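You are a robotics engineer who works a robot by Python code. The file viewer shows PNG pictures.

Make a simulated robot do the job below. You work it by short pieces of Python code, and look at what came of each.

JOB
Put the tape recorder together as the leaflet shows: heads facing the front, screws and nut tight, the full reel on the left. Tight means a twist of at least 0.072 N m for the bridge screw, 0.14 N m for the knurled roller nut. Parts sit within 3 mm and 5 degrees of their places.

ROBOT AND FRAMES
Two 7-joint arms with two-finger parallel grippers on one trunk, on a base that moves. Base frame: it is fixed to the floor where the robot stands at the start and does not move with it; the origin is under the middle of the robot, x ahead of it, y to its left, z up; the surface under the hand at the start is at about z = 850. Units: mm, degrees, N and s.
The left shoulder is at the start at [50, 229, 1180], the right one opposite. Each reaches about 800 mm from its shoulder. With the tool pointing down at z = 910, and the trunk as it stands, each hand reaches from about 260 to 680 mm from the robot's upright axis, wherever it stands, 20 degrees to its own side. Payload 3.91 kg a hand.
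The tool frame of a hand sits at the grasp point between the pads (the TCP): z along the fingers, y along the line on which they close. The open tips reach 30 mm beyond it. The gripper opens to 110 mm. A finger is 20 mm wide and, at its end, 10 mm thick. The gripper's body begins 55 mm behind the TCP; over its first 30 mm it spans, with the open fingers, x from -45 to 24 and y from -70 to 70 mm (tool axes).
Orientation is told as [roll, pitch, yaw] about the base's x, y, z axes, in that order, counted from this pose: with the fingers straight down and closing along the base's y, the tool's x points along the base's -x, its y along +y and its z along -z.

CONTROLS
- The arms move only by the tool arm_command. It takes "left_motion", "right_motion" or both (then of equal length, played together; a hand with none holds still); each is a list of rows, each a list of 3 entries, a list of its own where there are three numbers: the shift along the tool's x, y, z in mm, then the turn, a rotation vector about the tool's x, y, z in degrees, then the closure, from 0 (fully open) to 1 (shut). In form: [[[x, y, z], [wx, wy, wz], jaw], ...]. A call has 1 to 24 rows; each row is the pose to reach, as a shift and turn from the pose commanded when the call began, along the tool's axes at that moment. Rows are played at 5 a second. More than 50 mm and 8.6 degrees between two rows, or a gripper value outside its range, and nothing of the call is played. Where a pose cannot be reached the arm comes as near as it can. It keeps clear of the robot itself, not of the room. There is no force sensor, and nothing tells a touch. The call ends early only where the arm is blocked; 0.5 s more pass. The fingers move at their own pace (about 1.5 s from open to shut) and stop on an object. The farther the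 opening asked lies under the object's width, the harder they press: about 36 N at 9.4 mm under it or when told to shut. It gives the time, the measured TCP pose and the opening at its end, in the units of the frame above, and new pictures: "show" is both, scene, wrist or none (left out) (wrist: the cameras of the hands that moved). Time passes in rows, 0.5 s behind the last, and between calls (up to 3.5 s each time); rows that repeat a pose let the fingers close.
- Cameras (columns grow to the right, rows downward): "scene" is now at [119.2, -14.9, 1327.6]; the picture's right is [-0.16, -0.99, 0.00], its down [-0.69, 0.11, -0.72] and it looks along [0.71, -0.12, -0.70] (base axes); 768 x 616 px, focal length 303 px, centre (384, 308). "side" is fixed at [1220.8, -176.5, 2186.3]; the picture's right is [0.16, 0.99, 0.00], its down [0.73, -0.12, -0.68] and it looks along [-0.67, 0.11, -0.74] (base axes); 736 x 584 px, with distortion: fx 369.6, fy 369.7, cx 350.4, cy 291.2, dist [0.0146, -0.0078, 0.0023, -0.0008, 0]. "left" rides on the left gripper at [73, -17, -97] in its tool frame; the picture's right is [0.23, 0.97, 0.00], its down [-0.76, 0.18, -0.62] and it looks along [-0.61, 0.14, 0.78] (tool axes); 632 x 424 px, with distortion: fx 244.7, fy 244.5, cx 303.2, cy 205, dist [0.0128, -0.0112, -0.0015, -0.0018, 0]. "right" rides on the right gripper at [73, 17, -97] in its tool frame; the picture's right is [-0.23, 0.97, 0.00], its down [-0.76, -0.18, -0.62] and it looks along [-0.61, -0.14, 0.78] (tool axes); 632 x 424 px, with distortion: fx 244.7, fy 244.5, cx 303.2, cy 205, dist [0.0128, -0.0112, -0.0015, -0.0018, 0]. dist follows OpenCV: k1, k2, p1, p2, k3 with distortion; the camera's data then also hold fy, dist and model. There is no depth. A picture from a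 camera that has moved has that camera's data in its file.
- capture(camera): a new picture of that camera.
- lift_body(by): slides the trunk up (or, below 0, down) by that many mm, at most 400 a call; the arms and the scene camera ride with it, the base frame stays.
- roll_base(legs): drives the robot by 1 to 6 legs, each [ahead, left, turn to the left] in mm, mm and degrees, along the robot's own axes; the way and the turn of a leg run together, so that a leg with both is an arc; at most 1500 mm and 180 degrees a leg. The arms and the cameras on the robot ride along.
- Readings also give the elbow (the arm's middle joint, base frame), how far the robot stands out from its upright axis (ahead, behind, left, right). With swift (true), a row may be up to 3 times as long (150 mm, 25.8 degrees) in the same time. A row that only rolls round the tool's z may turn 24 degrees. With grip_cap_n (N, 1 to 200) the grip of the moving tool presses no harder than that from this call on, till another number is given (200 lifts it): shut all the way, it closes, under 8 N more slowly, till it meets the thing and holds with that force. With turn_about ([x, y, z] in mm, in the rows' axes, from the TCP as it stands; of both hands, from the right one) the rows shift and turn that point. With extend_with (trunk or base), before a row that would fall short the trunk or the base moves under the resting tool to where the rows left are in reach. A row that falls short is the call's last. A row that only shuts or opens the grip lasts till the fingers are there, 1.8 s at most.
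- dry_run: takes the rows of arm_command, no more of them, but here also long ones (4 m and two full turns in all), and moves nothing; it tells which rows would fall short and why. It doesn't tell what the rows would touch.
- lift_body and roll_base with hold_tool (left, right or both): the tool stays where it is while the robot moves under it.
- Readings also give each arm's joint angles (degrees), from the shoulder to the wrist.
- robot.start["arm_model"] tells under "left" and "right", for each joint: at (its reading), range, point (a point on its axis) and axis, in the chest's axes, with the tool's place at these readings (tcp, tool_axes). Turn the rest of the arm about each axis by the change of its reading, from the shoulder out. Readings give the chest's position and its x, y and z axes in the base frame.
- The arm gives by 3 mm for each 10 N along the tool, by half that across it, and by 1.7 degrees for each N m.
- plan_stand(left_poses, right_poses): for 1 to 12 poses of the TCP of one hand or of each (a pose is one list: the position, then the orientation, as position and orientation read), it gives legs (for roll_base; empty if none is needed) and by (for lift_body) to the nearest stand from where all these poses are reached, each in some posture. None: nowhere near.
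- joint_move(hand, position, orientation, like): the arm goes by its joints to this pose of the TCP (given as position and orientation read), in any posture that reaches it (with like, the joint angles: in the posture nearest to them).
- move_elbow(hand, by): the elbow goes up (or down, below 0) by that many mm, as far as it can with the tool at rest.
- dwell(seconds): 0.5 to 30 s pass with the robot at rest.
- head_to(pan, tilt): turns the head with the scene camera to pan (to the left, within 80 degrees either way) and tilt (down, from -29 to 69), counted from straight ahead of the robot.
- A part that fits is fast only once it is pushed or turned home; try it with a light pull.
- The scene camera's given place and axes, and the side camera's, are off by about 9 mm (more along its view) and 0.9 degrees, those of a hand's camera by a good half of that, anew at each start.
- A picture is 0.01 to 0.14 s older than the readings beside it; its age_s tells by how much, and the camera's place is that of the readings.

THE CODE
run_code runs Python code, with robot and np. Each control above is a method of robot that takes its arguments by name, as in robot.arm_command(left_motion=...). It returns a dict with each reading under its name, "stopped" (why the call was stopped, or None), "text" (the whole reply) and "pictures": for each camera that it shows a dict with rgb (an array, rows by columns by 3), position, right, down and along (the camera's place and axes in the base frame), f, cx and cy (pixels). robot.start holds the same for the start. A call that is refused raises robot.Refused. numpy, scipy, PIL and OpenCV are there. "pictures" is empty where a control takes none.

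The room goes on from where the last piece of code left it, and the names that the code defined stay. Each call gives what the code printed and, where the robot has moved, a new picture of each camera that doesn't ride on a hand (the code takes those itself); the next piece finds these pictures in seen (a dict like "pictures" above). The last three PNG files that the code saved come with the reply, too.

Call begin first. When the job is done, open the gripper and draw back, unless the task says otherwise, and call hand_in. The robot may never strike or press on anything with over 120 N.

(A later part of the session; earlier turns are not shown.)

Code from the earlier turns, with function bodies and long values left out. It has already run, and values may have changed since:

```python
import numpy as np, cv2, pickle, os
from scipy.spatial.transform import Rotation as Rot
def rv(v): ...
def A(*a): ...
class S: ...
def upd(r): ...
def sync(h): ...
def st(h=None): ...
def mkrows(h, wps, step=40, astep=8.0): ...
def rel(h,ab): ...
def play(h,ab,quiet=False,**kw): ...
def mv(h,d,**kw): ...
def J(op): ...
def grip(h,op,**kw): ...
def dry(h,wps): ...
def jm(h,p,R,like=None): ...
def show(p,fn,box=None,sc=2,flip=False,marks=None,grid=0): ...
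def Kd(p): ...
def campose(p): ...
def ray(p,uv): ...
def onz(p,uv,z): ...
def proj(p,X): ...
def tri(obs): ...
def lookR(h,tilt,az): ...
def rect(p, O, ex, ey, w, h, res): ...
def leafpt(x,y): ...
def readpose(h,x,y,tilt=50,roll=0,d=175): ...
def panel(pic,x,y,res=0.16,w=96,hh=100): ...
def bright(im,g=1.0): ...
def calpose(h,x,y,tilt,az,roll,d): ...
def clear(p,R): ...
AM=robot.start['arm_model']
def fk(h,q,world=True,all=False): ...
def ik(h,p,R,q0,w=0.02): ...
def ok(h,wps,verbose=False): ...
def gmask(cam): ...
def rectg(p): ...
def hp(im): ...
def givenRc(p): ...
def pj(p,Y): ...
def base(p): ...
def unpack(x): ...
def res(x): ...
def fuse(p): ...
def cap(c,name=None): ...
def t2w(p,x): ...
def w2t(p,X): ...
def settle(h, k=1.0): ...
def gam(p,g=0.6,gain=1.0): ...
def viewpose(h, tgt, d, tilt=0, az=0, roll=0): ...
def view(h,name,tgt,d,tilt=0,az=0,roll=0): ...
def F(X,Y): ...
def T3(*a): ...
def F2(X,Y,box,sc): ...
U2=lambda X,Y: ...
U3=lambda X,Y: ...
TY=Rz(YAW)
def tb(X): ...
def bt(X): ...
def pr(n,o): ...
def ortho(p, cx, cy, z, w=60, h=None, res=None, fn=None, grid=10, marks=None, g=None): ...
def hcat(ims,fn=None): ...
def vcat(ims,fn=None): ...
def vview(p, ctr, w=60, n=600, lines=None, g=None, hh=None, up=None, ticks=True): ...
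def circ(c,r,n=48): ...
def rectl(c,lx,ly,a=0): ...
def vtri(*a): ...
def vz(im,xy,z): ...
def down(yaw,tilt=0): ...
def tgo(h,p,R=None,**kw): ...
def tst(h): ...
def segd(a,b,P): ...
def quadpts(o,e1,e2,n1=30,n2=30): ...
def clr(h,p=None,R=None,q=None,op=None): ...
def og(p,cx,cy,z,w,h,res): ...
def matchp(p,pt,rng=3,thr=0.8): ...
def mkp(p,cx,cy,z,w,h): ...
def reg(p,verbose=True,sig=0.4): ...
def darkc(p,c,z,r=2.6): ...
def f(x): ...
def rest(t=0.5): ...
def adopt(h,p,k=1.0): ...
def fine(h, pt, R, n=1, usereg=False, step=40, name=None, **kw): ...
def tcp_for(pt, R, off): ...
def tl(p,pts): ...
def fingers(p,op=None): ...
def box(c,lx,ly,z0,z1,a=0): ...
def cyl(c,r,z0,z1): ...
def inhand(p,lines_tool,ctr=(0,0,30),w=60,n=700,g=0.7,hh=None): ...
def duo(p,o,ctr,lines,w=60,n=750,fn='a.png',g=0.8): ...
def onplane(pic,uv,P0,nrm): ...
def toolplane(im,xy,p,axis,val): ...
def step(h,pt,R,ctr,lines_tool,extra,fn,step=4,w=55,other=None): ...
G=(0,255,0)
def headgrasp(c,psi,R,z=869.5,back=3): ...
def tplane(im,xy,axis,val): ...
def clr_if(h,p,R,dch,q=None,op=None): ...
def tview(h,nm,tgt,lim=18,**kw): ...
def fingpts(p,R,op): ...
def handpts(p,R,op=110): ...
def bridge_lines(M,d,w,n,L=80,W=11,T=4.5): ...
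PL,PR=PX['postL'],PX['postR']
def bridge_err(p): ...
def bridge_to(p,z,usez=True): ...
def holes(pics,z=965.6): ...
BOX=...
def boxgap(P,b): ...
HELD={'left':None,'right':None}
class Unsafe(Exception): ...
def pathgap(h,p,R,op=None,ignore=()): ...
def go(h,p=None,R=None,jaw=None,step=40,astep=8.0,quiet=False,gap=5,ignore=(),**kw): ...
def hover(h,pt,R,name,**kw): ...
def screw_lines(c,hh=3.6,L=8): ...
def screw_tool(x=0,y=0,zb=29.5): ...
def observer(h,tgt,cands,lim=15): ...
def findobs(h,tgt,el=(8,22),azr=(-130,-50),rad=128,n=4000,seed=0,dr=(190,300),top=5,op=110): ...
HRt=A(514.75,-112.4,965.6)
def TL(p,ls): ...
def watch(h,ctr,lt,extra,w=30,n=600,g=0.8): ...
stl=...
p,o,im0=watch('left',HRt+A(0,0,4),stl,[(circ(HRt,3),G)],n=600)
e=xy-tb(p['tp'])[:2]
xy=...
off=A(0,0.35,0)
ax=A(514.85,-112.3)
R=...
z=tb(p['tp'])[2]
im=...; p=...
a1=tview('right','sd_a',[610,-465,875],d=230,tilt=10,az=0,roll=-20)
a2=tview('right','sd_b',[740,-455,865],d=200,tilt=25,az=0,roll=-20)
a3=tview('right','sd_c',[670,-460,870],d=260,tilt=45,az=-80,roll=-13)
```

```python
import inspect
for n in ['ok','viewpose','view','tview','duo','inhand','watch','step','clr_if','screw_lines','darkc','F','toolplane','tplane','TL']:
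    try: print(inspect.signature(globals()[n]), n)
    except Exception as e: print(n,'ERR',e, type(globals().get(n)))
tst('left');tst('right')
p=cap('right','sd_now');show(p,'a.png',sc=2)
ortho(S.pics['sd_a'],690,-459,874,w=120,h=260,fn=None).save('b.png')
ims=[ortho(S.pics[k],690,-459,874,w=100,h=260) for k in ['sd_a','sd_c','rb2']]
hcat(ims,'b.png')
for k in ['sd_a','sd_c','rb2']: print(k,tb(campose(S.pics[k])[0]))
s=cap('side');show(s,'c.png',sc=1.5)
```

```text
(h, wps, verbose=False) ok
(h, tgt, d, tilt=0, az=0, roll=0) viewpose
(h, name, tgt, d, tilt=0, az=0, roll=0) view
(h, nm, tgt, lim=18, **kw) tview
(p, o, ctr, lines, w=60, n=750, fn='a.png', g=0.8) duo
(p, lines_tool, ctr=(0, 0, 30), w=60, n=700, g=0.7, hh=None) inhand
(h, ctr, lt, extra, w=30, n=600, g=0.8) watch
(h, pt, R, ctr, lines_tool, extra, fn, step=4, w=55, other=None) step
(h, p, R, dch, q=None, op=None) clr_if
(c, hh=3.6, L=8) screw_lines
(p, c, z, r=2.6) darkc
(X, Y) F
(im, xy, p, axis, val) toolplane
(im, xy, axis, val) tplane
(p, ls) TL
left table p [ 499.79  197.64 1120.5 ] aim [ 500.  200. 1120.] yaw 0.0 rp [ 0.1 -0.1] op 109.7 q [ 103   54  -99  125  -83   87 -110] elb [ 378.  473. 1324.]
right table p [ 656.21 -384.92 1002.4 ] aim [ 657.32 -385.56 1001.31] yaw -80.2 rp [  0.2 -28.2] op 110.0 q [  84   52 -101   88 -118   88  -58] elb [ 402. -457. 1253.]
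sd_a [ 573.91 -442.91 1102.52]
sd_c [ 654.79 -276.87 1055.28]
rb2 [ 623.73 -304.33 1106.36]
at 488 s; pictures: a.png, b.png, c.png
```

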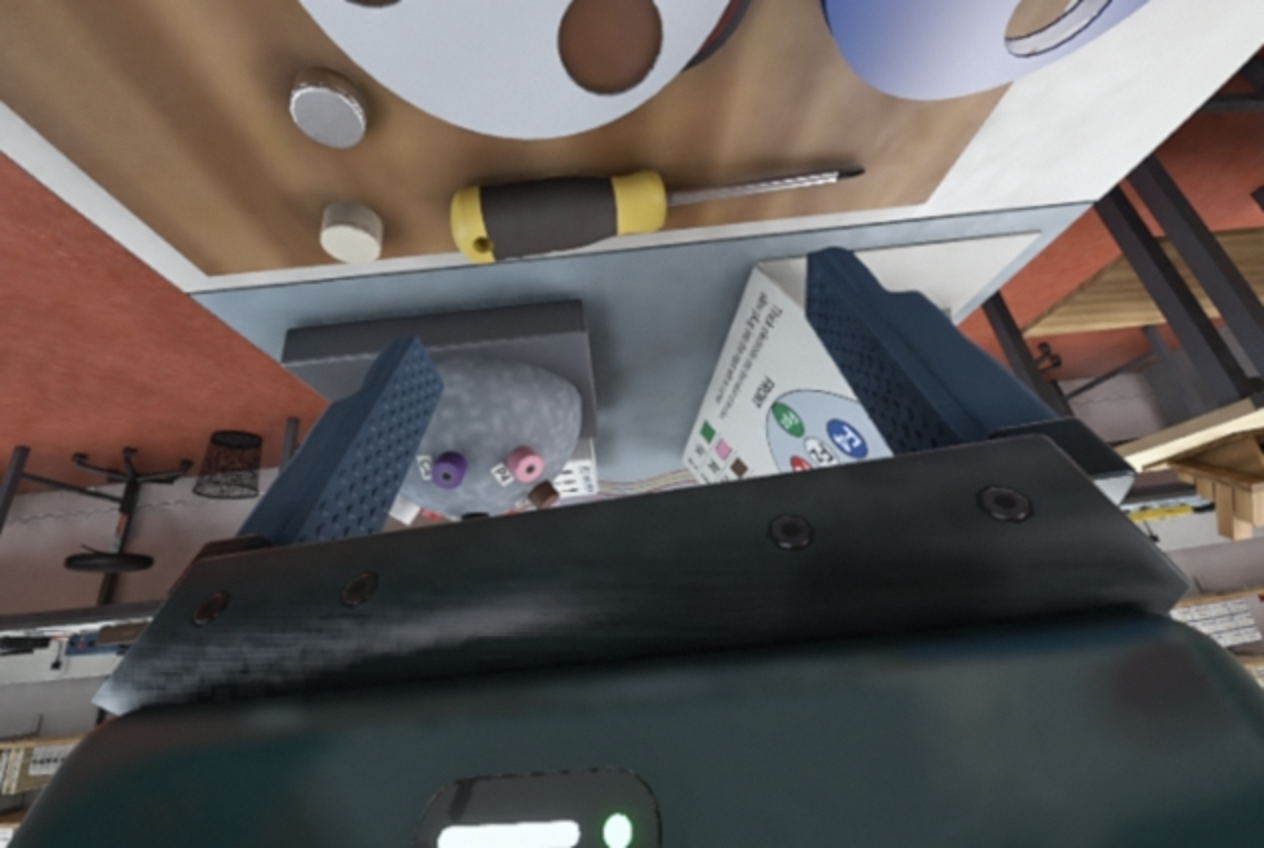

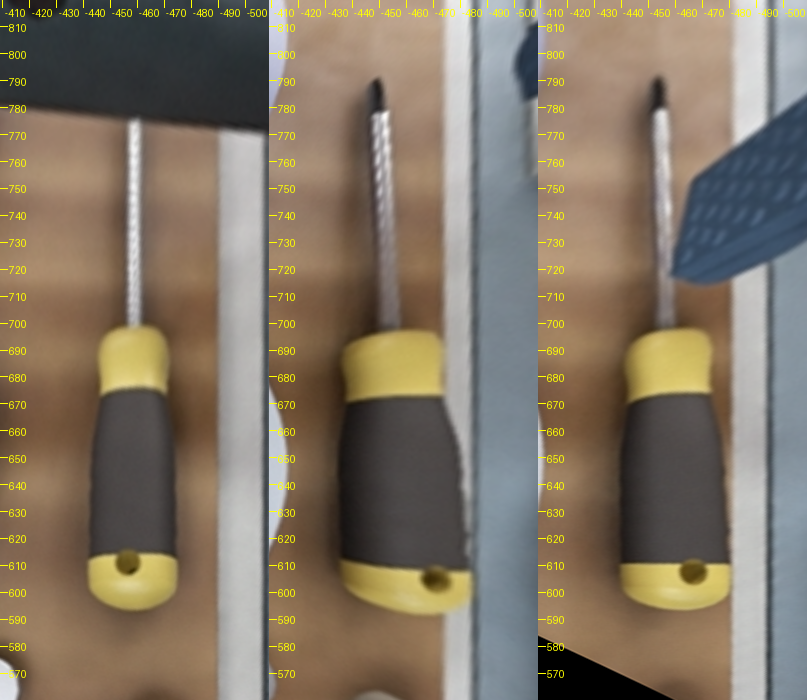

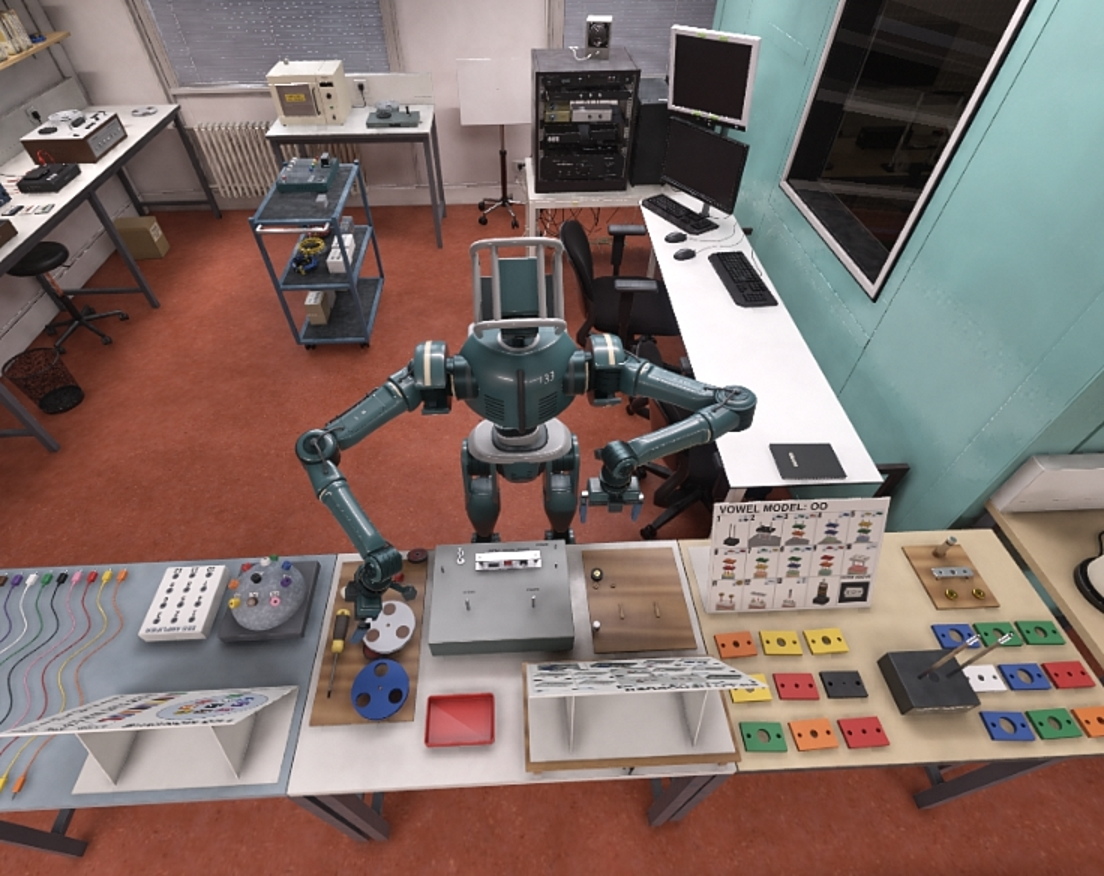

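```python
print(np.array(AM['right']['range']).T)
def Rtab(xa,za):
    za=np.array(za,float);za/=np.linalg.norm(za);xa=np.array(xa,float);xa-=za*(xa@za);xa/=np.linalg.norm(xa)
    return TY@np.c_[xa,np.cross(za,xa),za]
def azv(a,el=0): return A(np.cos(np.radians(a))*np.cos(np.radians(el)),np.sin(np.radians(a))*np.cos(np.radians(el)),np.sin(np.radians(el)))
def tik(h,pt,R,q0=None,op=50):
    q,e=ik(h,bt(pt),R,S.q[h] if q0 is None else q0);return np.round(q),round(e,2),tb(fk(h,q,all=True)[2][3]).round(),clr(h,bt(pt),R,q,op)
for yaw,q7 in((0,-140),(-180,40)):
    q0=np.array(S.q['right']);q0[6]=q7
    print('pick',yaw,tik('right',[688,-459,892],down(yaw),q0))
for az in(45,70,90):
  for up in(1,-1):
    for q7 in (-90,0,90):
        q0=A(70,45,-80,100,-60,30,q7)
        print('hand',az,up,tik('right',[560,-110,1075],Rtab([0,0,up],azv(az)),q0))
for P in (PL,PR,(570,-92)):
    for yaw in(-60,30,120,210,245):
        q0=np.array(S.q['left']);q0[6]=yaw-100
        print('drive',P,yaw,tik('left',[P[0],P[1],1145],down(yaw),q0))
```

```text
[[ -66.  -23. -147.    2. -164. -115. -172.]
 [ 170.  147.  147.  144.  164.  115.  172.]]
pick 0 (array([  71.,   49.,  -97.,   54.,  -90.,   65., -172.]), np.float64(20.4), array([ 400., -447., 1207.]), {})
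pick -180 (array([ 66.,  46., -85.,  44., -93.,  69.,  -1.]), np.float64(0.02), array([ 408., -432., 1188.]), {'eeg': (122, 71)})
hand 45 1 (array([ 36.,  65., -76., 127., -74., -24., -53.]), np.float64(0.02), array([ 290., -498., 1162.]), {})
hand 45 1 (array([ 47.,  65., -89., 126., -74., -29., -50.]), np.float64(0.02), array([ 306., -499., 1180.]), {})
hand 45 1 (array([ 55.,  65., -98., 126., -74., -32., -48.]), np.float64(0.04), array([ 317., -498., 1194.]), {})
hand 45 -1 (array([  -2.,   48.,  -30.,  127., -152.,    5., -169.]), np.float64(0.03), array([ 208., -451., 1066.]), {})
hand 45 -1 (array([  1.,  51., -33., 127., -12.,  -4.,  54.]), np.float64(0.02), array([ 217., -460., 1077.]), {})
hand 45 -1 (array([ 36.,  65., -76., 127., -74., -24., 127.]), np.float64(0.02), array([ 290., -498., 1162.]), {})
hand 70 1 (array([  20.,   58.,  -45.,  113.,  -24.,   27., -104.]), np.float64(0.02), array([ 269., -482., 1120.]), {})
hand 70 1 (array([  7.,  47., -25., 113., -51.,  36., -82.]), np.float64(0.02), array([ 240., -447., 1066.]), {})
hand 70 1 (array([  65.,   65., -101.,  113., -146.,  -29.,   27.]), np.float64(0.01), array([ 330., -498., 1213.]), {})
hand 70 -1 (array([  65.,   65., -101.,  113., -146.,  -29., -153.]), np.float64(0.01), array([ 330., -498., 1213.]), {})
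hand 70 -1 (array([ 41.,  64., -72., 113.,   9.,  25.,  48.]), np.float64(0.01), array([ 301., -497., 1170.]), {})
hand 70 -1 (array([ 20.,  58., -45., 113., -24.,  27.,  76.]), np.float64(0.02), array([ 269., -482., 1120.]), {})
hand 90 1 (array([  40.,   56.,  -63.,   99.,  -18.,   51., -105.]), np.float64(0.01), array([ 325., -474., 1144.]), {})
hand 90 1 (array([ 25.,  49., -40.,  99., -37.,  57., -91.]), np.float64(0.02), array([ 300., -450., 1093.]), {})
hand 90 1 (array([  79.,   57., -115.,   99., -162.,  -51.,   47.]), np.float64(0.01), array([ 377., -474., 1237.]), {})
hand 90 -1 (array([  79.,   57., -115.,   99., -162.,  -51., -133.]), np.float64(0.01), array([ 377., -474., 1237.]), {})
hand 90 -1 (array([ 57.,  59., -85.,  99.,  -3.,  49.,  63.]), np.float64(0.01), array([ 346., -480., 1185.]), {})
hand 90 -1 (array([ 40.,  56., -63.,  99., -18.,  51.,  75.]), np.float64(0.01), array([ 325., -474., 1144.]), {})
drive [515.07  27.44 960.3 ] -60 (array([ 104.,   21.,  -94.,  109.,  -78.,   87., -154.]), np.float64(0.0), array([ 476.,  325., 1349.]), {})
drive [515.07  27.44 960.3 ] 30 (array([104.,  21., -94., 109., -78.,  87., -64.]), np.float64(0.0), array([ 476.,  325., 1349.]), {})
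drive [515.07  27.44 960.3 ] 120 (array([104.,  21., -94., 109., -78.,  87.,  26.]), np.float64(0.0), array([ 476.,  325., 1349.]), {})
drive [515.07  27.44 960.3 ] 210 (array([104.,  21., -94., 109., -78.,  87., 116.]), np.float64(0.0), array([ 476.,  325., 1349.]), {})
drive [515.07  27.44 960.3 ] 245 (array([104.,  21., -94., 109., -78.,  87., 151.]), np.float64(0.0), array([ 476.,  325., 1349.]), {})
drive [ 514.81 -112.38  960.35] -60 (array([ 103.,   -5.,  -93.,   85.,  -77.,   87., -151.]), np.float64(0.01), array([ 489.,  187., 1346.]), {})
drive [ 514.81 -112.38  960.35] 30 (array([103.,  -5., -93.,  85., -77.,  87., -61.]), np.float64(0.01), array([ 489.,  187., 1346.]), {})
drive [ 514.81 -112.38  960.35] 120 (array([103.,  -5., -93.,  85., -77.,  87.,  29.]), np.float64(0.01), array([ 489.,  187., 1346.]), {})
drive [ 514.81 -112.38  960.35] 210 (array([103.,  -5., -93.,  85., -77.,  87., 119.]), np.float64(0.01), array([ 489.,  187., 1346.]), {})
drive [ 514.81 -112.38  960.35] 245 (array([103.,  -5., -93.,  85., -77.,  87., 154.]), np.float64(0.01), array([ 489.,  187., 1346.]), {})
drive (570, -92) -60 (array([ 101.,   -3.,  -94.,   77.,  -78.,   88., -161.]), np.float64(0.01), array([ 491.,  198., 1339.]), {})
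drive (570, -92) 30 (array([101.,  -3., -94.,  77., -78.,  88., -71.]), np.float64(0.01), array([ 491.,  198., 1339.]), {})
drive (570, -92) 120 (array([101.,  -3., -94.,  77., -78.,  88.,  19.]), np.float64(0.01), array([ 491.,  198., 1339.]), {})
drive (570, -92) 210 (array([101.,  -3., -94.,  77., -78.,  88., 109.]), np.float64(0.01), array([ 491.,  198., 1339.]), {})
drive (570, -92) 245 (array([101.,  -3., -94.,  77., -78.,  88., 144.]), np.float64(0.01), array([ 491.,  198., 1339.]), {})
at 488 s; pictures: none, as the robot has not moved
```

```python
h='right'
tgo(h,[660,-420,1030],down(-100),jaw=J(56),quiet=True)
tgo(h,[686,-459,1000],down(-180),jaw=J(56))
p=fine(h,[686,-459,950],down(-180),n=1,name='sd_h');tst(h)
show(p,'a.png',sc=2)
ortho(p,660,-459,872,w=120,h=200,marks=[[[594,-459],[797,-459]]]).save('b.png')
```

```text
right p [ 623.7 -539.1 1002.2] o [  0.2   0.1 172.7] op 56.4 q [ 81  54 -91  59 -90  80   5] cmd-p [-0.17 -1.72 -2.2 ]
 fine err [-1.21  0.54  2.44] [-0.26 -0.08  0.  ] 
 fine err [ 0.22  0.08 -0.88] [-0.29 -0.09  0.06] 
right table p [ 685.89 -459.2   950.4 ] aim [ 686. -459.  950.] yaw 180.0 rp [0.3 0.1] op 56.4 q [ 75  52 -91  54 -90  74   3] elb [ 399. -456. 1219.]
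at 495 s; pictures: scene, side, a.png, b.png
```

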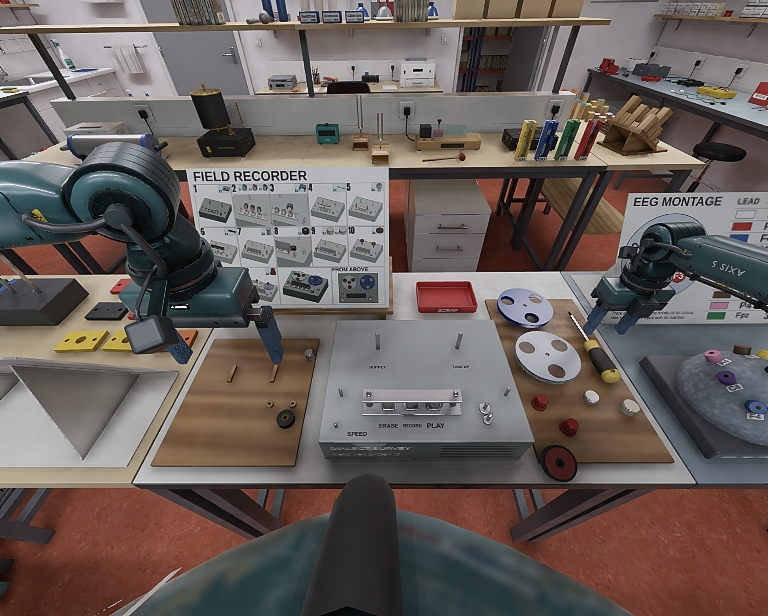

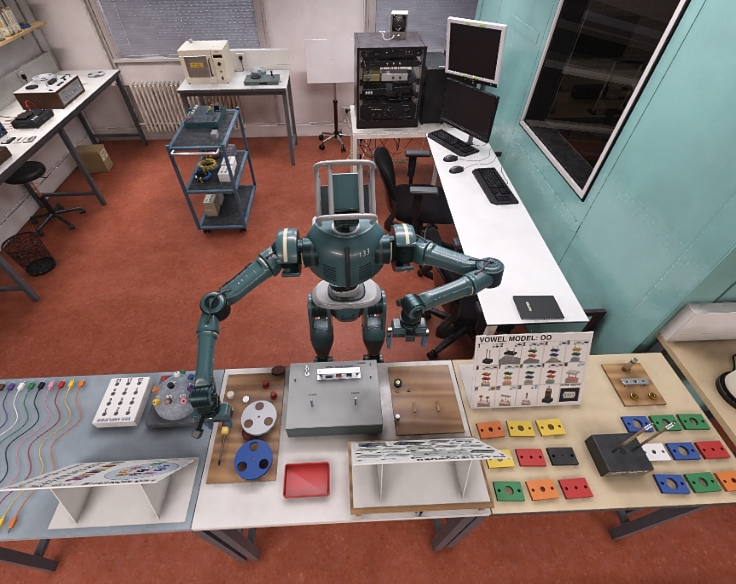

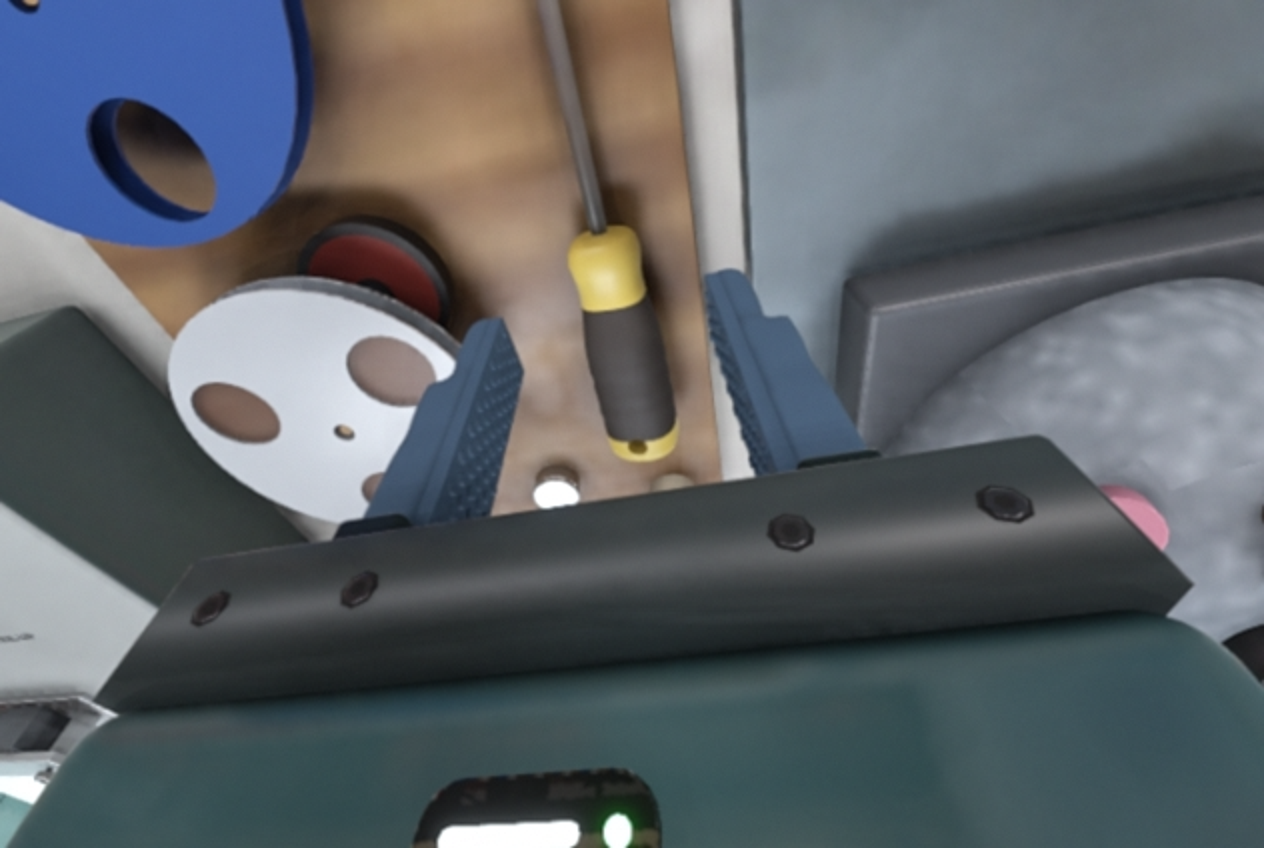

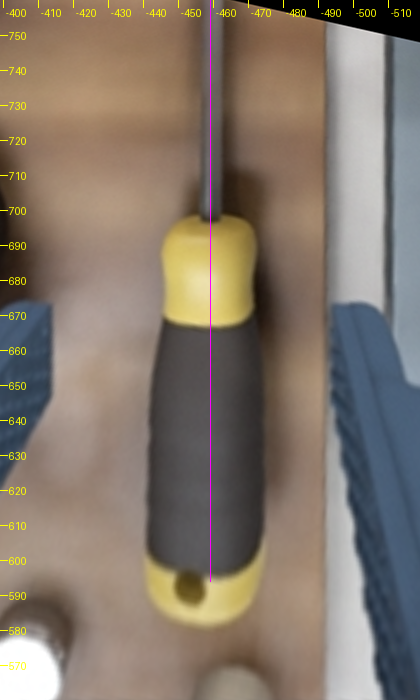

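```python
h='right';Rp=down(-180.7)
del BOX['sdriver']
tgo(h,[678,-459,920],Rp,jaw=J(48),quiet=True,step=20)
p=fine(h,[678,-459,900],Rp,n=1,step=10)
tgo(h,[678,-459,892],Rp,step=8,gap=2,quiet=True);rest();p=cap(h,'sd_g0');print(tb(p['tp']))
grip(h,0,grip_cap_n=30);rest();p2=cap(h,'sd_g1');tst(h);print(tb(p2['tp']))
SDHOME=(tb(p2['tp']).copy(),p2['tR'].copy())
hcat([show(p,'a.png',box=(200,0,450,260),sc=2.5),show(p2,'a.png',box=(200,0,450,260),sc=2.5)],'a.png')
```

```text
fine err [ 0.47  0.13 -0.69] [-0.02 -0.2   0.26] 
 fine err [ 0.88 -0.49 -0.07] [ 0.05  0.11 -0.07] 
[ 678.79 -459.26  891.67]
right p [ 616.2 -539.8  891.9] o [ -0.1  -0.1 172.1] op 26.4 q [ 69  48 -91  48 -89  68   1] cmd-p [-0.6  -0.02  0.1 ]
right table p [ 678.6  -458.91  891.9 ] aim [ 678. -459.  892.] yaw 179.2 rp [-0.1 -0.1] op 26.4 q [ 69  48 -91  48 -89  68   1] elb [ 402. -440. 1194.]
[ 678.79 -459.22  891.74]
at 501 s; pictures: scene, side, a.png
```

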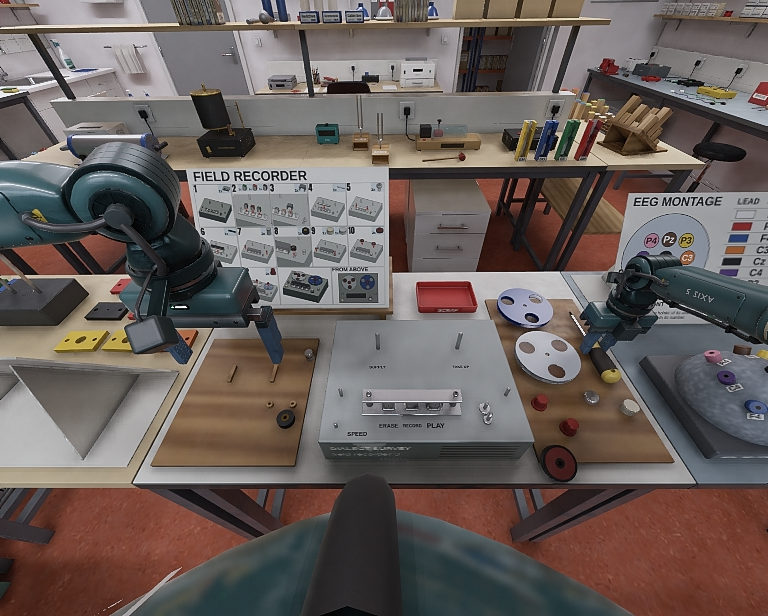

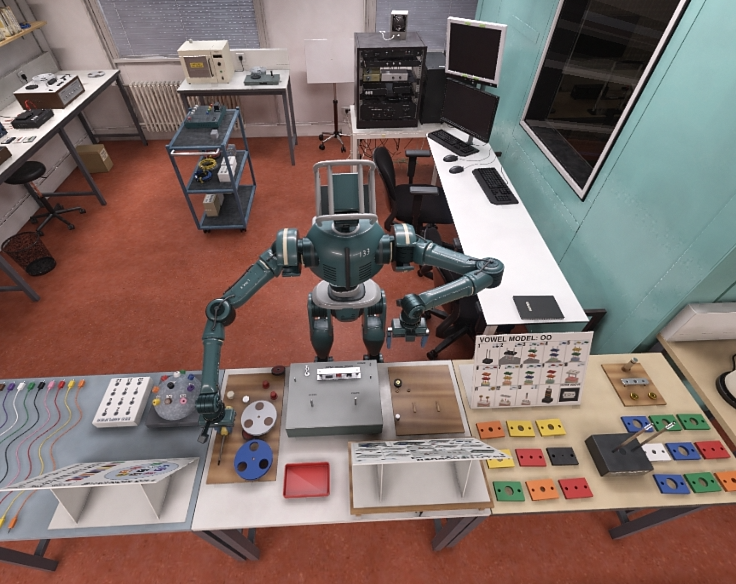

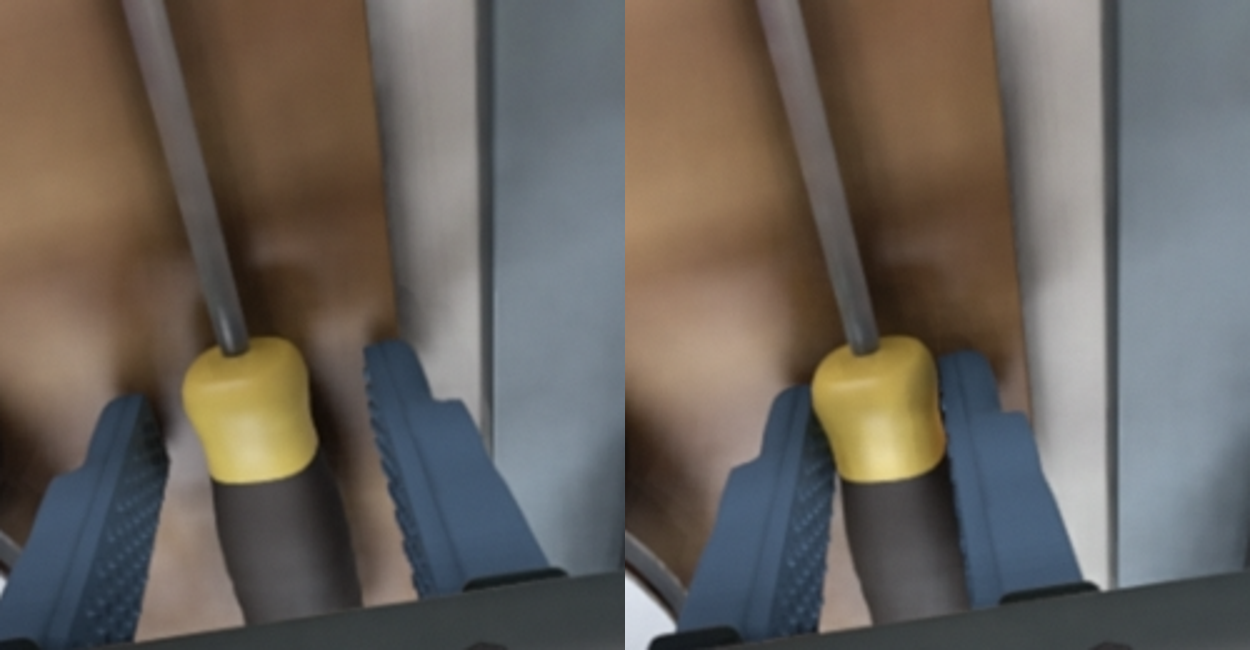

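```python
h='right'
tgo(h,[678,-459,915],Rp,step=8,gap=2,quiet=True);rest();p=cap(h,'sd_l1');tst(h)
hcat([show(S.pics['sd_g1'],'a.png',box=(200,0,450,260),sc=2.5),show(p,'a.png',box=(200,0,450,260),sc=2.5)],'a.png')
```

```text
right table p [ 678.86 -460.18  915.  ] aim [ 678. -459.  915.] yaw 179.2 rp [ 0.  -0.2] op 26.4 q [ 71  51 -91  52 -90  70   3] elb [ 394. -449. 1209.]
at 502 s; pictures: scene, side, a.png
```

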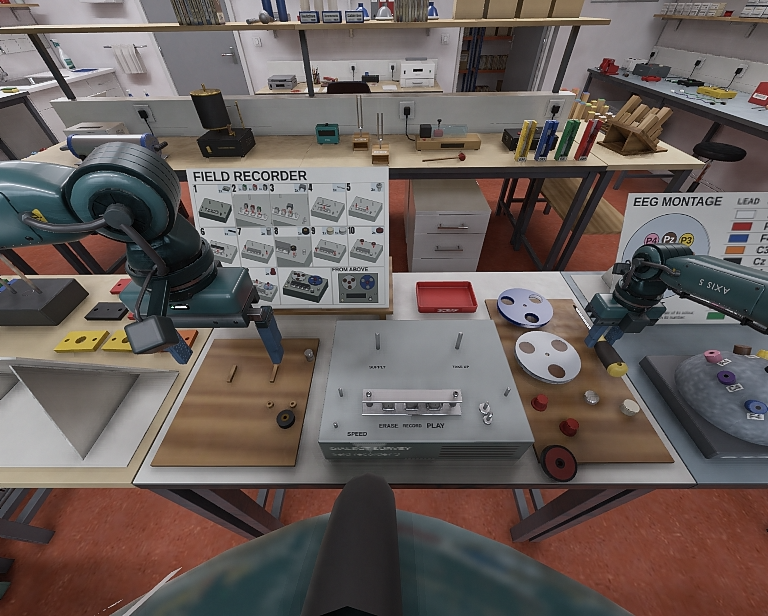

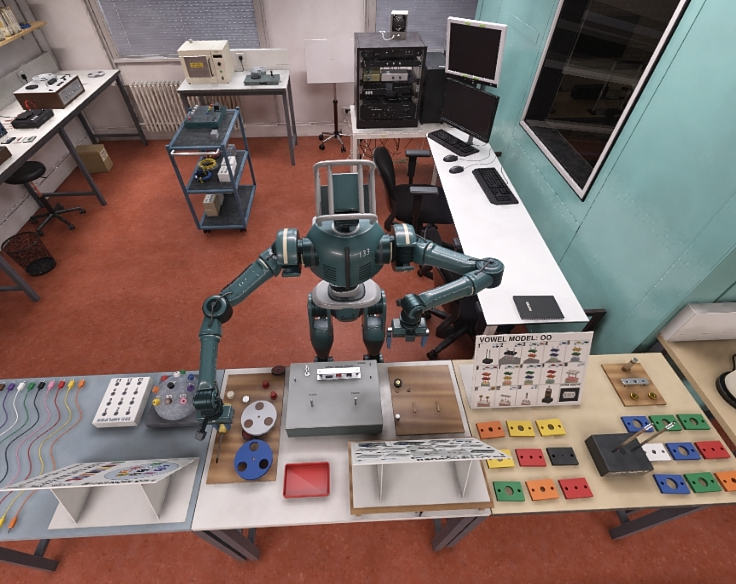

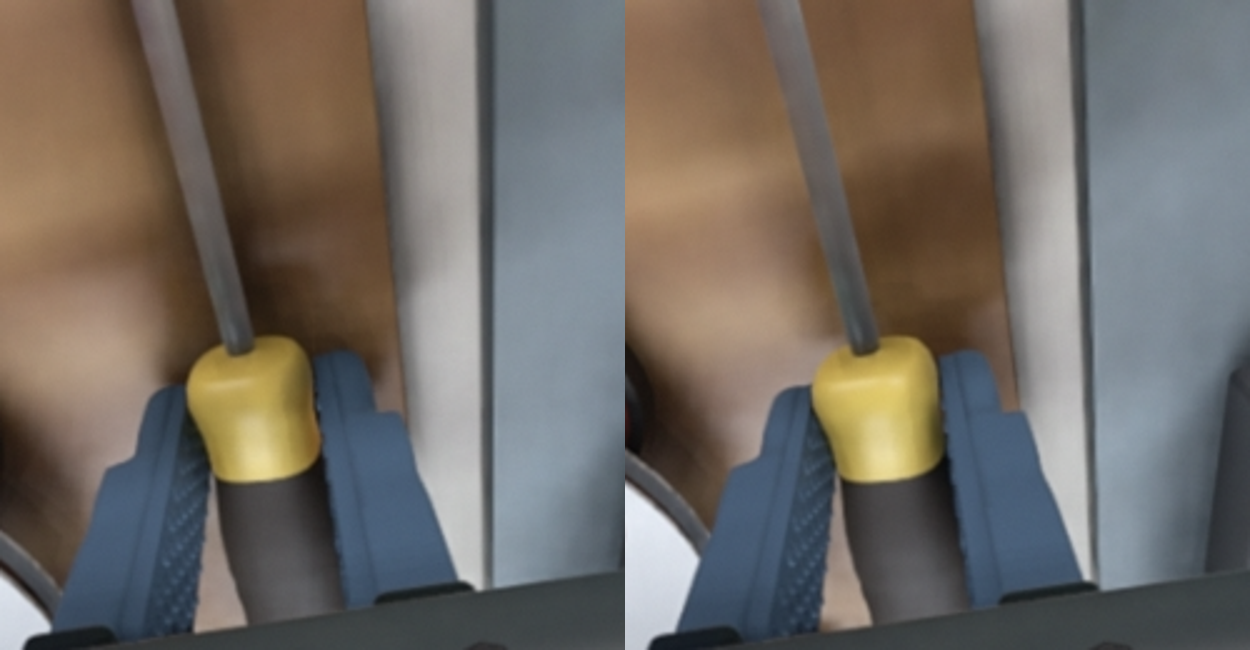

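```python
h='right'
HELD[h]=np.array([[x,0,20+0.04*x] for x in np.linspace(-85,121,12)]+[[-70,sy*16,18+sz*16] for sy in(-1,1) for sz in(-1,1)])
tgo(h,[660,-455,1000],Rp,step=25,quiet=True)
tgo(h,[600,-380,1090],down(-190),step=30)
RH=Rtab([0,0,-1],azv(80));PH=A(560,-120,1110)
print(pathgap(h,bt(PH),RH))
q=np.array(S.q[h]);w=Rot.from_matrix(S.cR[h].T@RH).as_rotvec(degrees=True)
for t in np.linspace(0,1,9):
    q,e=ik(h,S.cp[h]+(bt(PH)-S.cp[h])*t,S.cR[h]@rv(w*t),q);print(np.round(q),round(e,2))
print(ok(h,[(bt(PH),RH)]))
```

```text
right p [ 549.3 -452.9 1092. ] o [  0.1  -0.3 162.5] op 26.4 q [ 88  68 -87  96 -91  92  39] cmd-p [-1.26  1.17 -2.  ]
{'table': np.float64(134.1096480154555), 'boardL': np.float64(284.4927520721502), 'boardR': np.float64(135.6074665199418), 'deck': np.float64(51.80964801545554), 'bridge': np.float64(41.30872598394665), 'spinL': np.float64(125.24071807453421), 'spinR': np.float64(46.79398066324426), 'pinGL': np.float64(177.81322230318665), 'pinGR': np.float64(50.25042066843343), 'capst': np.float64(60.97070223069976), 'speed': np.float64(193.10685450729247), 'tray': np.float64(187.0266588707686), 'wreel': np.float64(102.50602001831325), 'breel': np.float64(135.7225783058469), 'eegbase': np.float64(172.65625863677317), 'guide1': np.float64(291.50026739813154), 'roller': np.float64(293.5293246383118), 'vowel': np.float64(538.6804294903138), 'leaflet': np.float64(226.22356853187264), 'eeg': np.float64(209.70898895124265), 'shelf': np.float64(224.30089778489017)}
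[ 88.  69. -87.  97. -91.  91.  39.] 0.0
[ 87.  66. -85.  92. -79.  92.  46.] 0.0
[ 84.  65. -84.  90. -68.  91.  54.] 0.0
[ 81.  64. -83.  89. -57.  87.  61.] 0.0
[ 77.  65. -82.  90. -47.  81.  67.] 0.0
[ 73.  66. -81.  93. -37.  72.  71.] 0.0
[ 67.  67. -81.  98. -27.  61.  74.] 0.0
[ 60.  67. -79. 104. -16.  49.  72.] 0.0
[ 50.  66. -74. 110.  -3.  37.  67.] 0.0
True
at 505 s; pictures: scene, side
```

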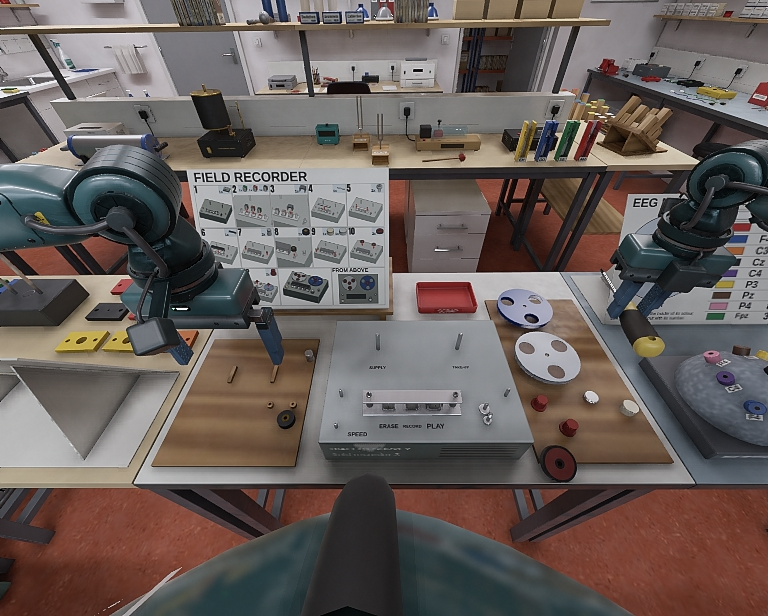

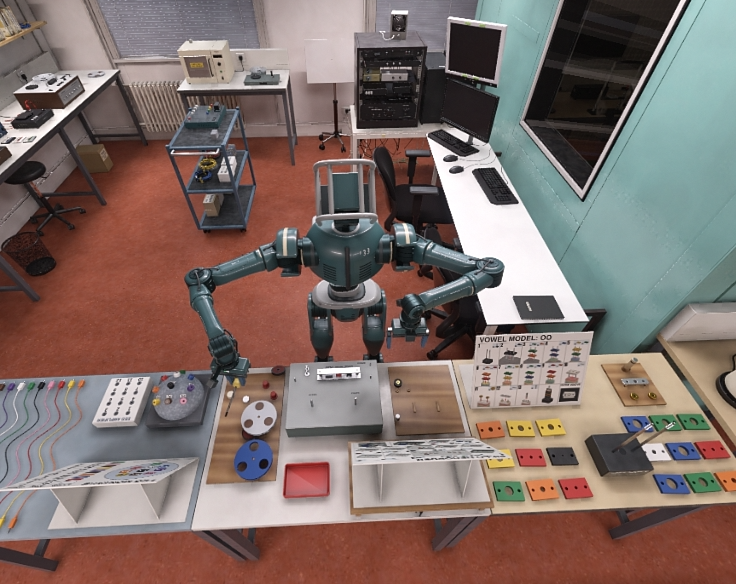

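```python
p=fine('right',PH,RH,n=1,name='sd_r',step=30);tst('right')
print(tik('left',[545,20,1200],down(-90)))
tgo('left',[520,120,1200],down(-40),quiet=True)
pl=fine('left',[545,20,1180],down(-90),n=0,name='sd_l');tst('left')
show(pl,'a.png',sc=2);show(p,'b.png',sc=1.5)
```

```text
fine err [ 2.3  -0.45  0.92] [-0.04  0.2  -0.33] 
 fine err [ 0.09 -0.66 -0.01] [-0.09  0.22  0.27] 
right table p [ 559.97 -120.64 1110.6 ] aim [ 560. -120. 1110.] yaw 32.8 rp [ 47.5 -89.7] op 26.4 q [ 52  66 -76 110  -2  37  67] elb [ 312. -501. 1191.]
(array([  87.,   13.,  -65.,  105.,  -88.,  115., -172.]), np.float64(50.82), array([ 493.,  285., 1266.]), {})
 fine err [-9.1  26.4   7.07] [ 0.27 -0.27 13.87] 
left table p [ 536.91   47.09 1187.6 ] aim [ 545.   20. 1180.] yaw -76.1 rp [0.3 0.3] op 109.7 q [  83   18  -64  104  -91  115 -173] elb [ 486.  315. 1250.]
at 514 s; pictures: scene, side, a.png, b.png
```

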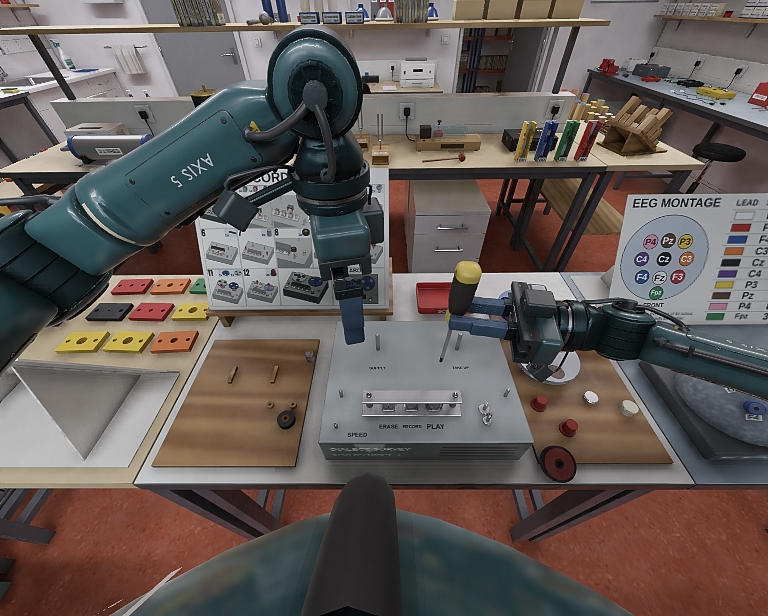

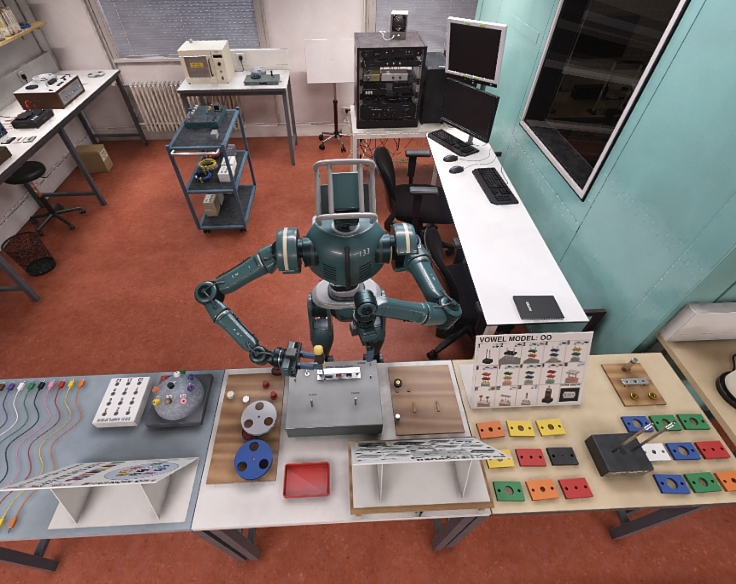

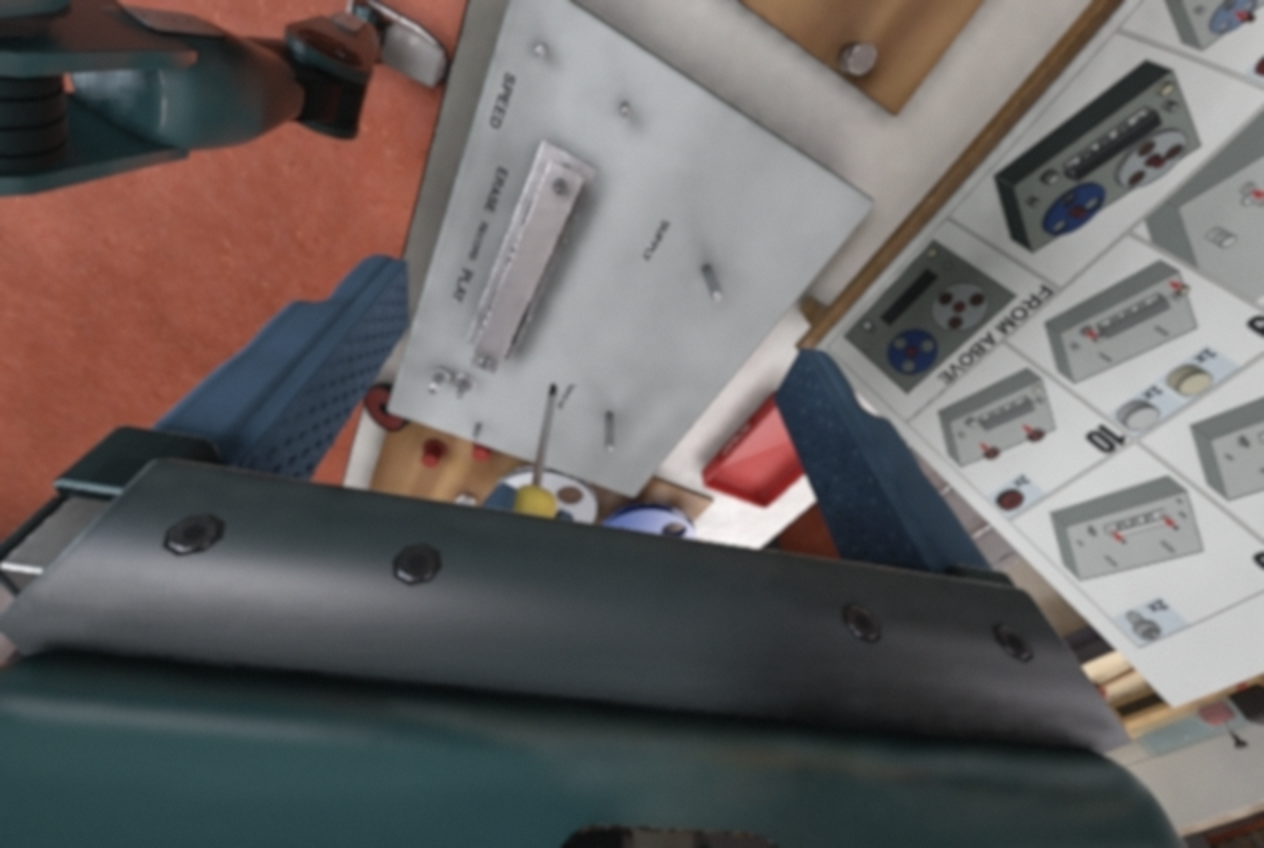

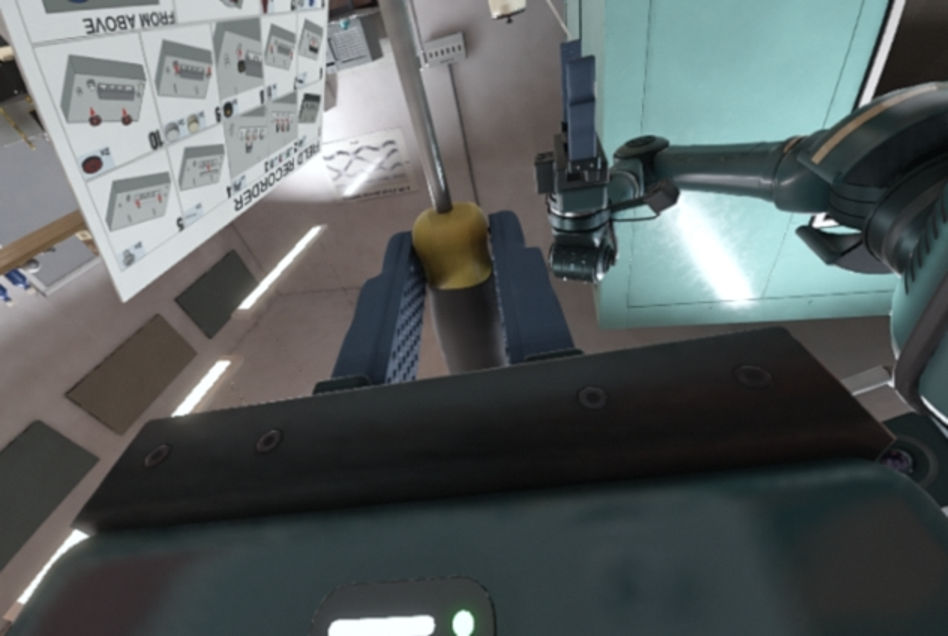

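```python
sync('left')
_play=play
def play(h,ab,quiet=False,**kw):
    r=_play(h,ab,quiet,**kw)
    if r is not None and ('short' in r['text'].split('\n')[0] or np.linalg.norm(S.p[h]-S.cp[h])>8): print('NOTE',r['text'][:400])
    return r
tgo('left',[540,50,1235],down(-10),quiet=True,jaw=J(60));tst('left')
upd(robot.move_elbow(hand='left',by=70));tst('left');settle('left')
pr=cap('right','sd_r')
cS=tl(pr,[0,0,20.5]);print(cS)
print(tik('left',[cS[0],cS[1],1240],down(-10)))
pl=fine('left',[cS[0],cS[1],1240],down(-10),n=1,name='sd_l');tst('left')
show(pl,'a.png',sc=2)
```

```text
left table p [ 538.91   48.86 1233.8 ] aim [ 540.   50. 1235.] yaw -9.7 rp [-0.4 -0.2] op 63.5 q [ 107   23  -83  100  -72  100 -110] elb [ 468.  335. 1363.]
left table p [ 538.71   48.83 1233.8 ] aim [ 540.   50. 1235.] yaw -9.7 rp [-0.4 -0.2] op 60.4 q [ 124   22 -102  100  -60   86 -117] elb [ 435.  330. 1436.]
[ 563.22 -100.8  1109.86]
(array([ 120.,   -6., -100.,   69.,  -57.,   89., -118.]), np.float64(0.01), array([ 454.,  179., 1426.]), {})
 fine err [-0.23  0.01 -1.68] [ 0.26  0.1  -0.16] 
 fine err [ 0.07 -0.54 -0.38] [ 0.26  0.06 -0.15] 
left table p [ 563.87 -101.1  1239.6 ] aim [ 563.22 -100.8  1240.  ] yaw -10.2 rp [0.2 0.1] op 60.4 q [ 120   -7 -100   69  -57   89 -118] elb [ 453.  180. 1424.]
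at 520 s; pictures: scene, side, a.png
```

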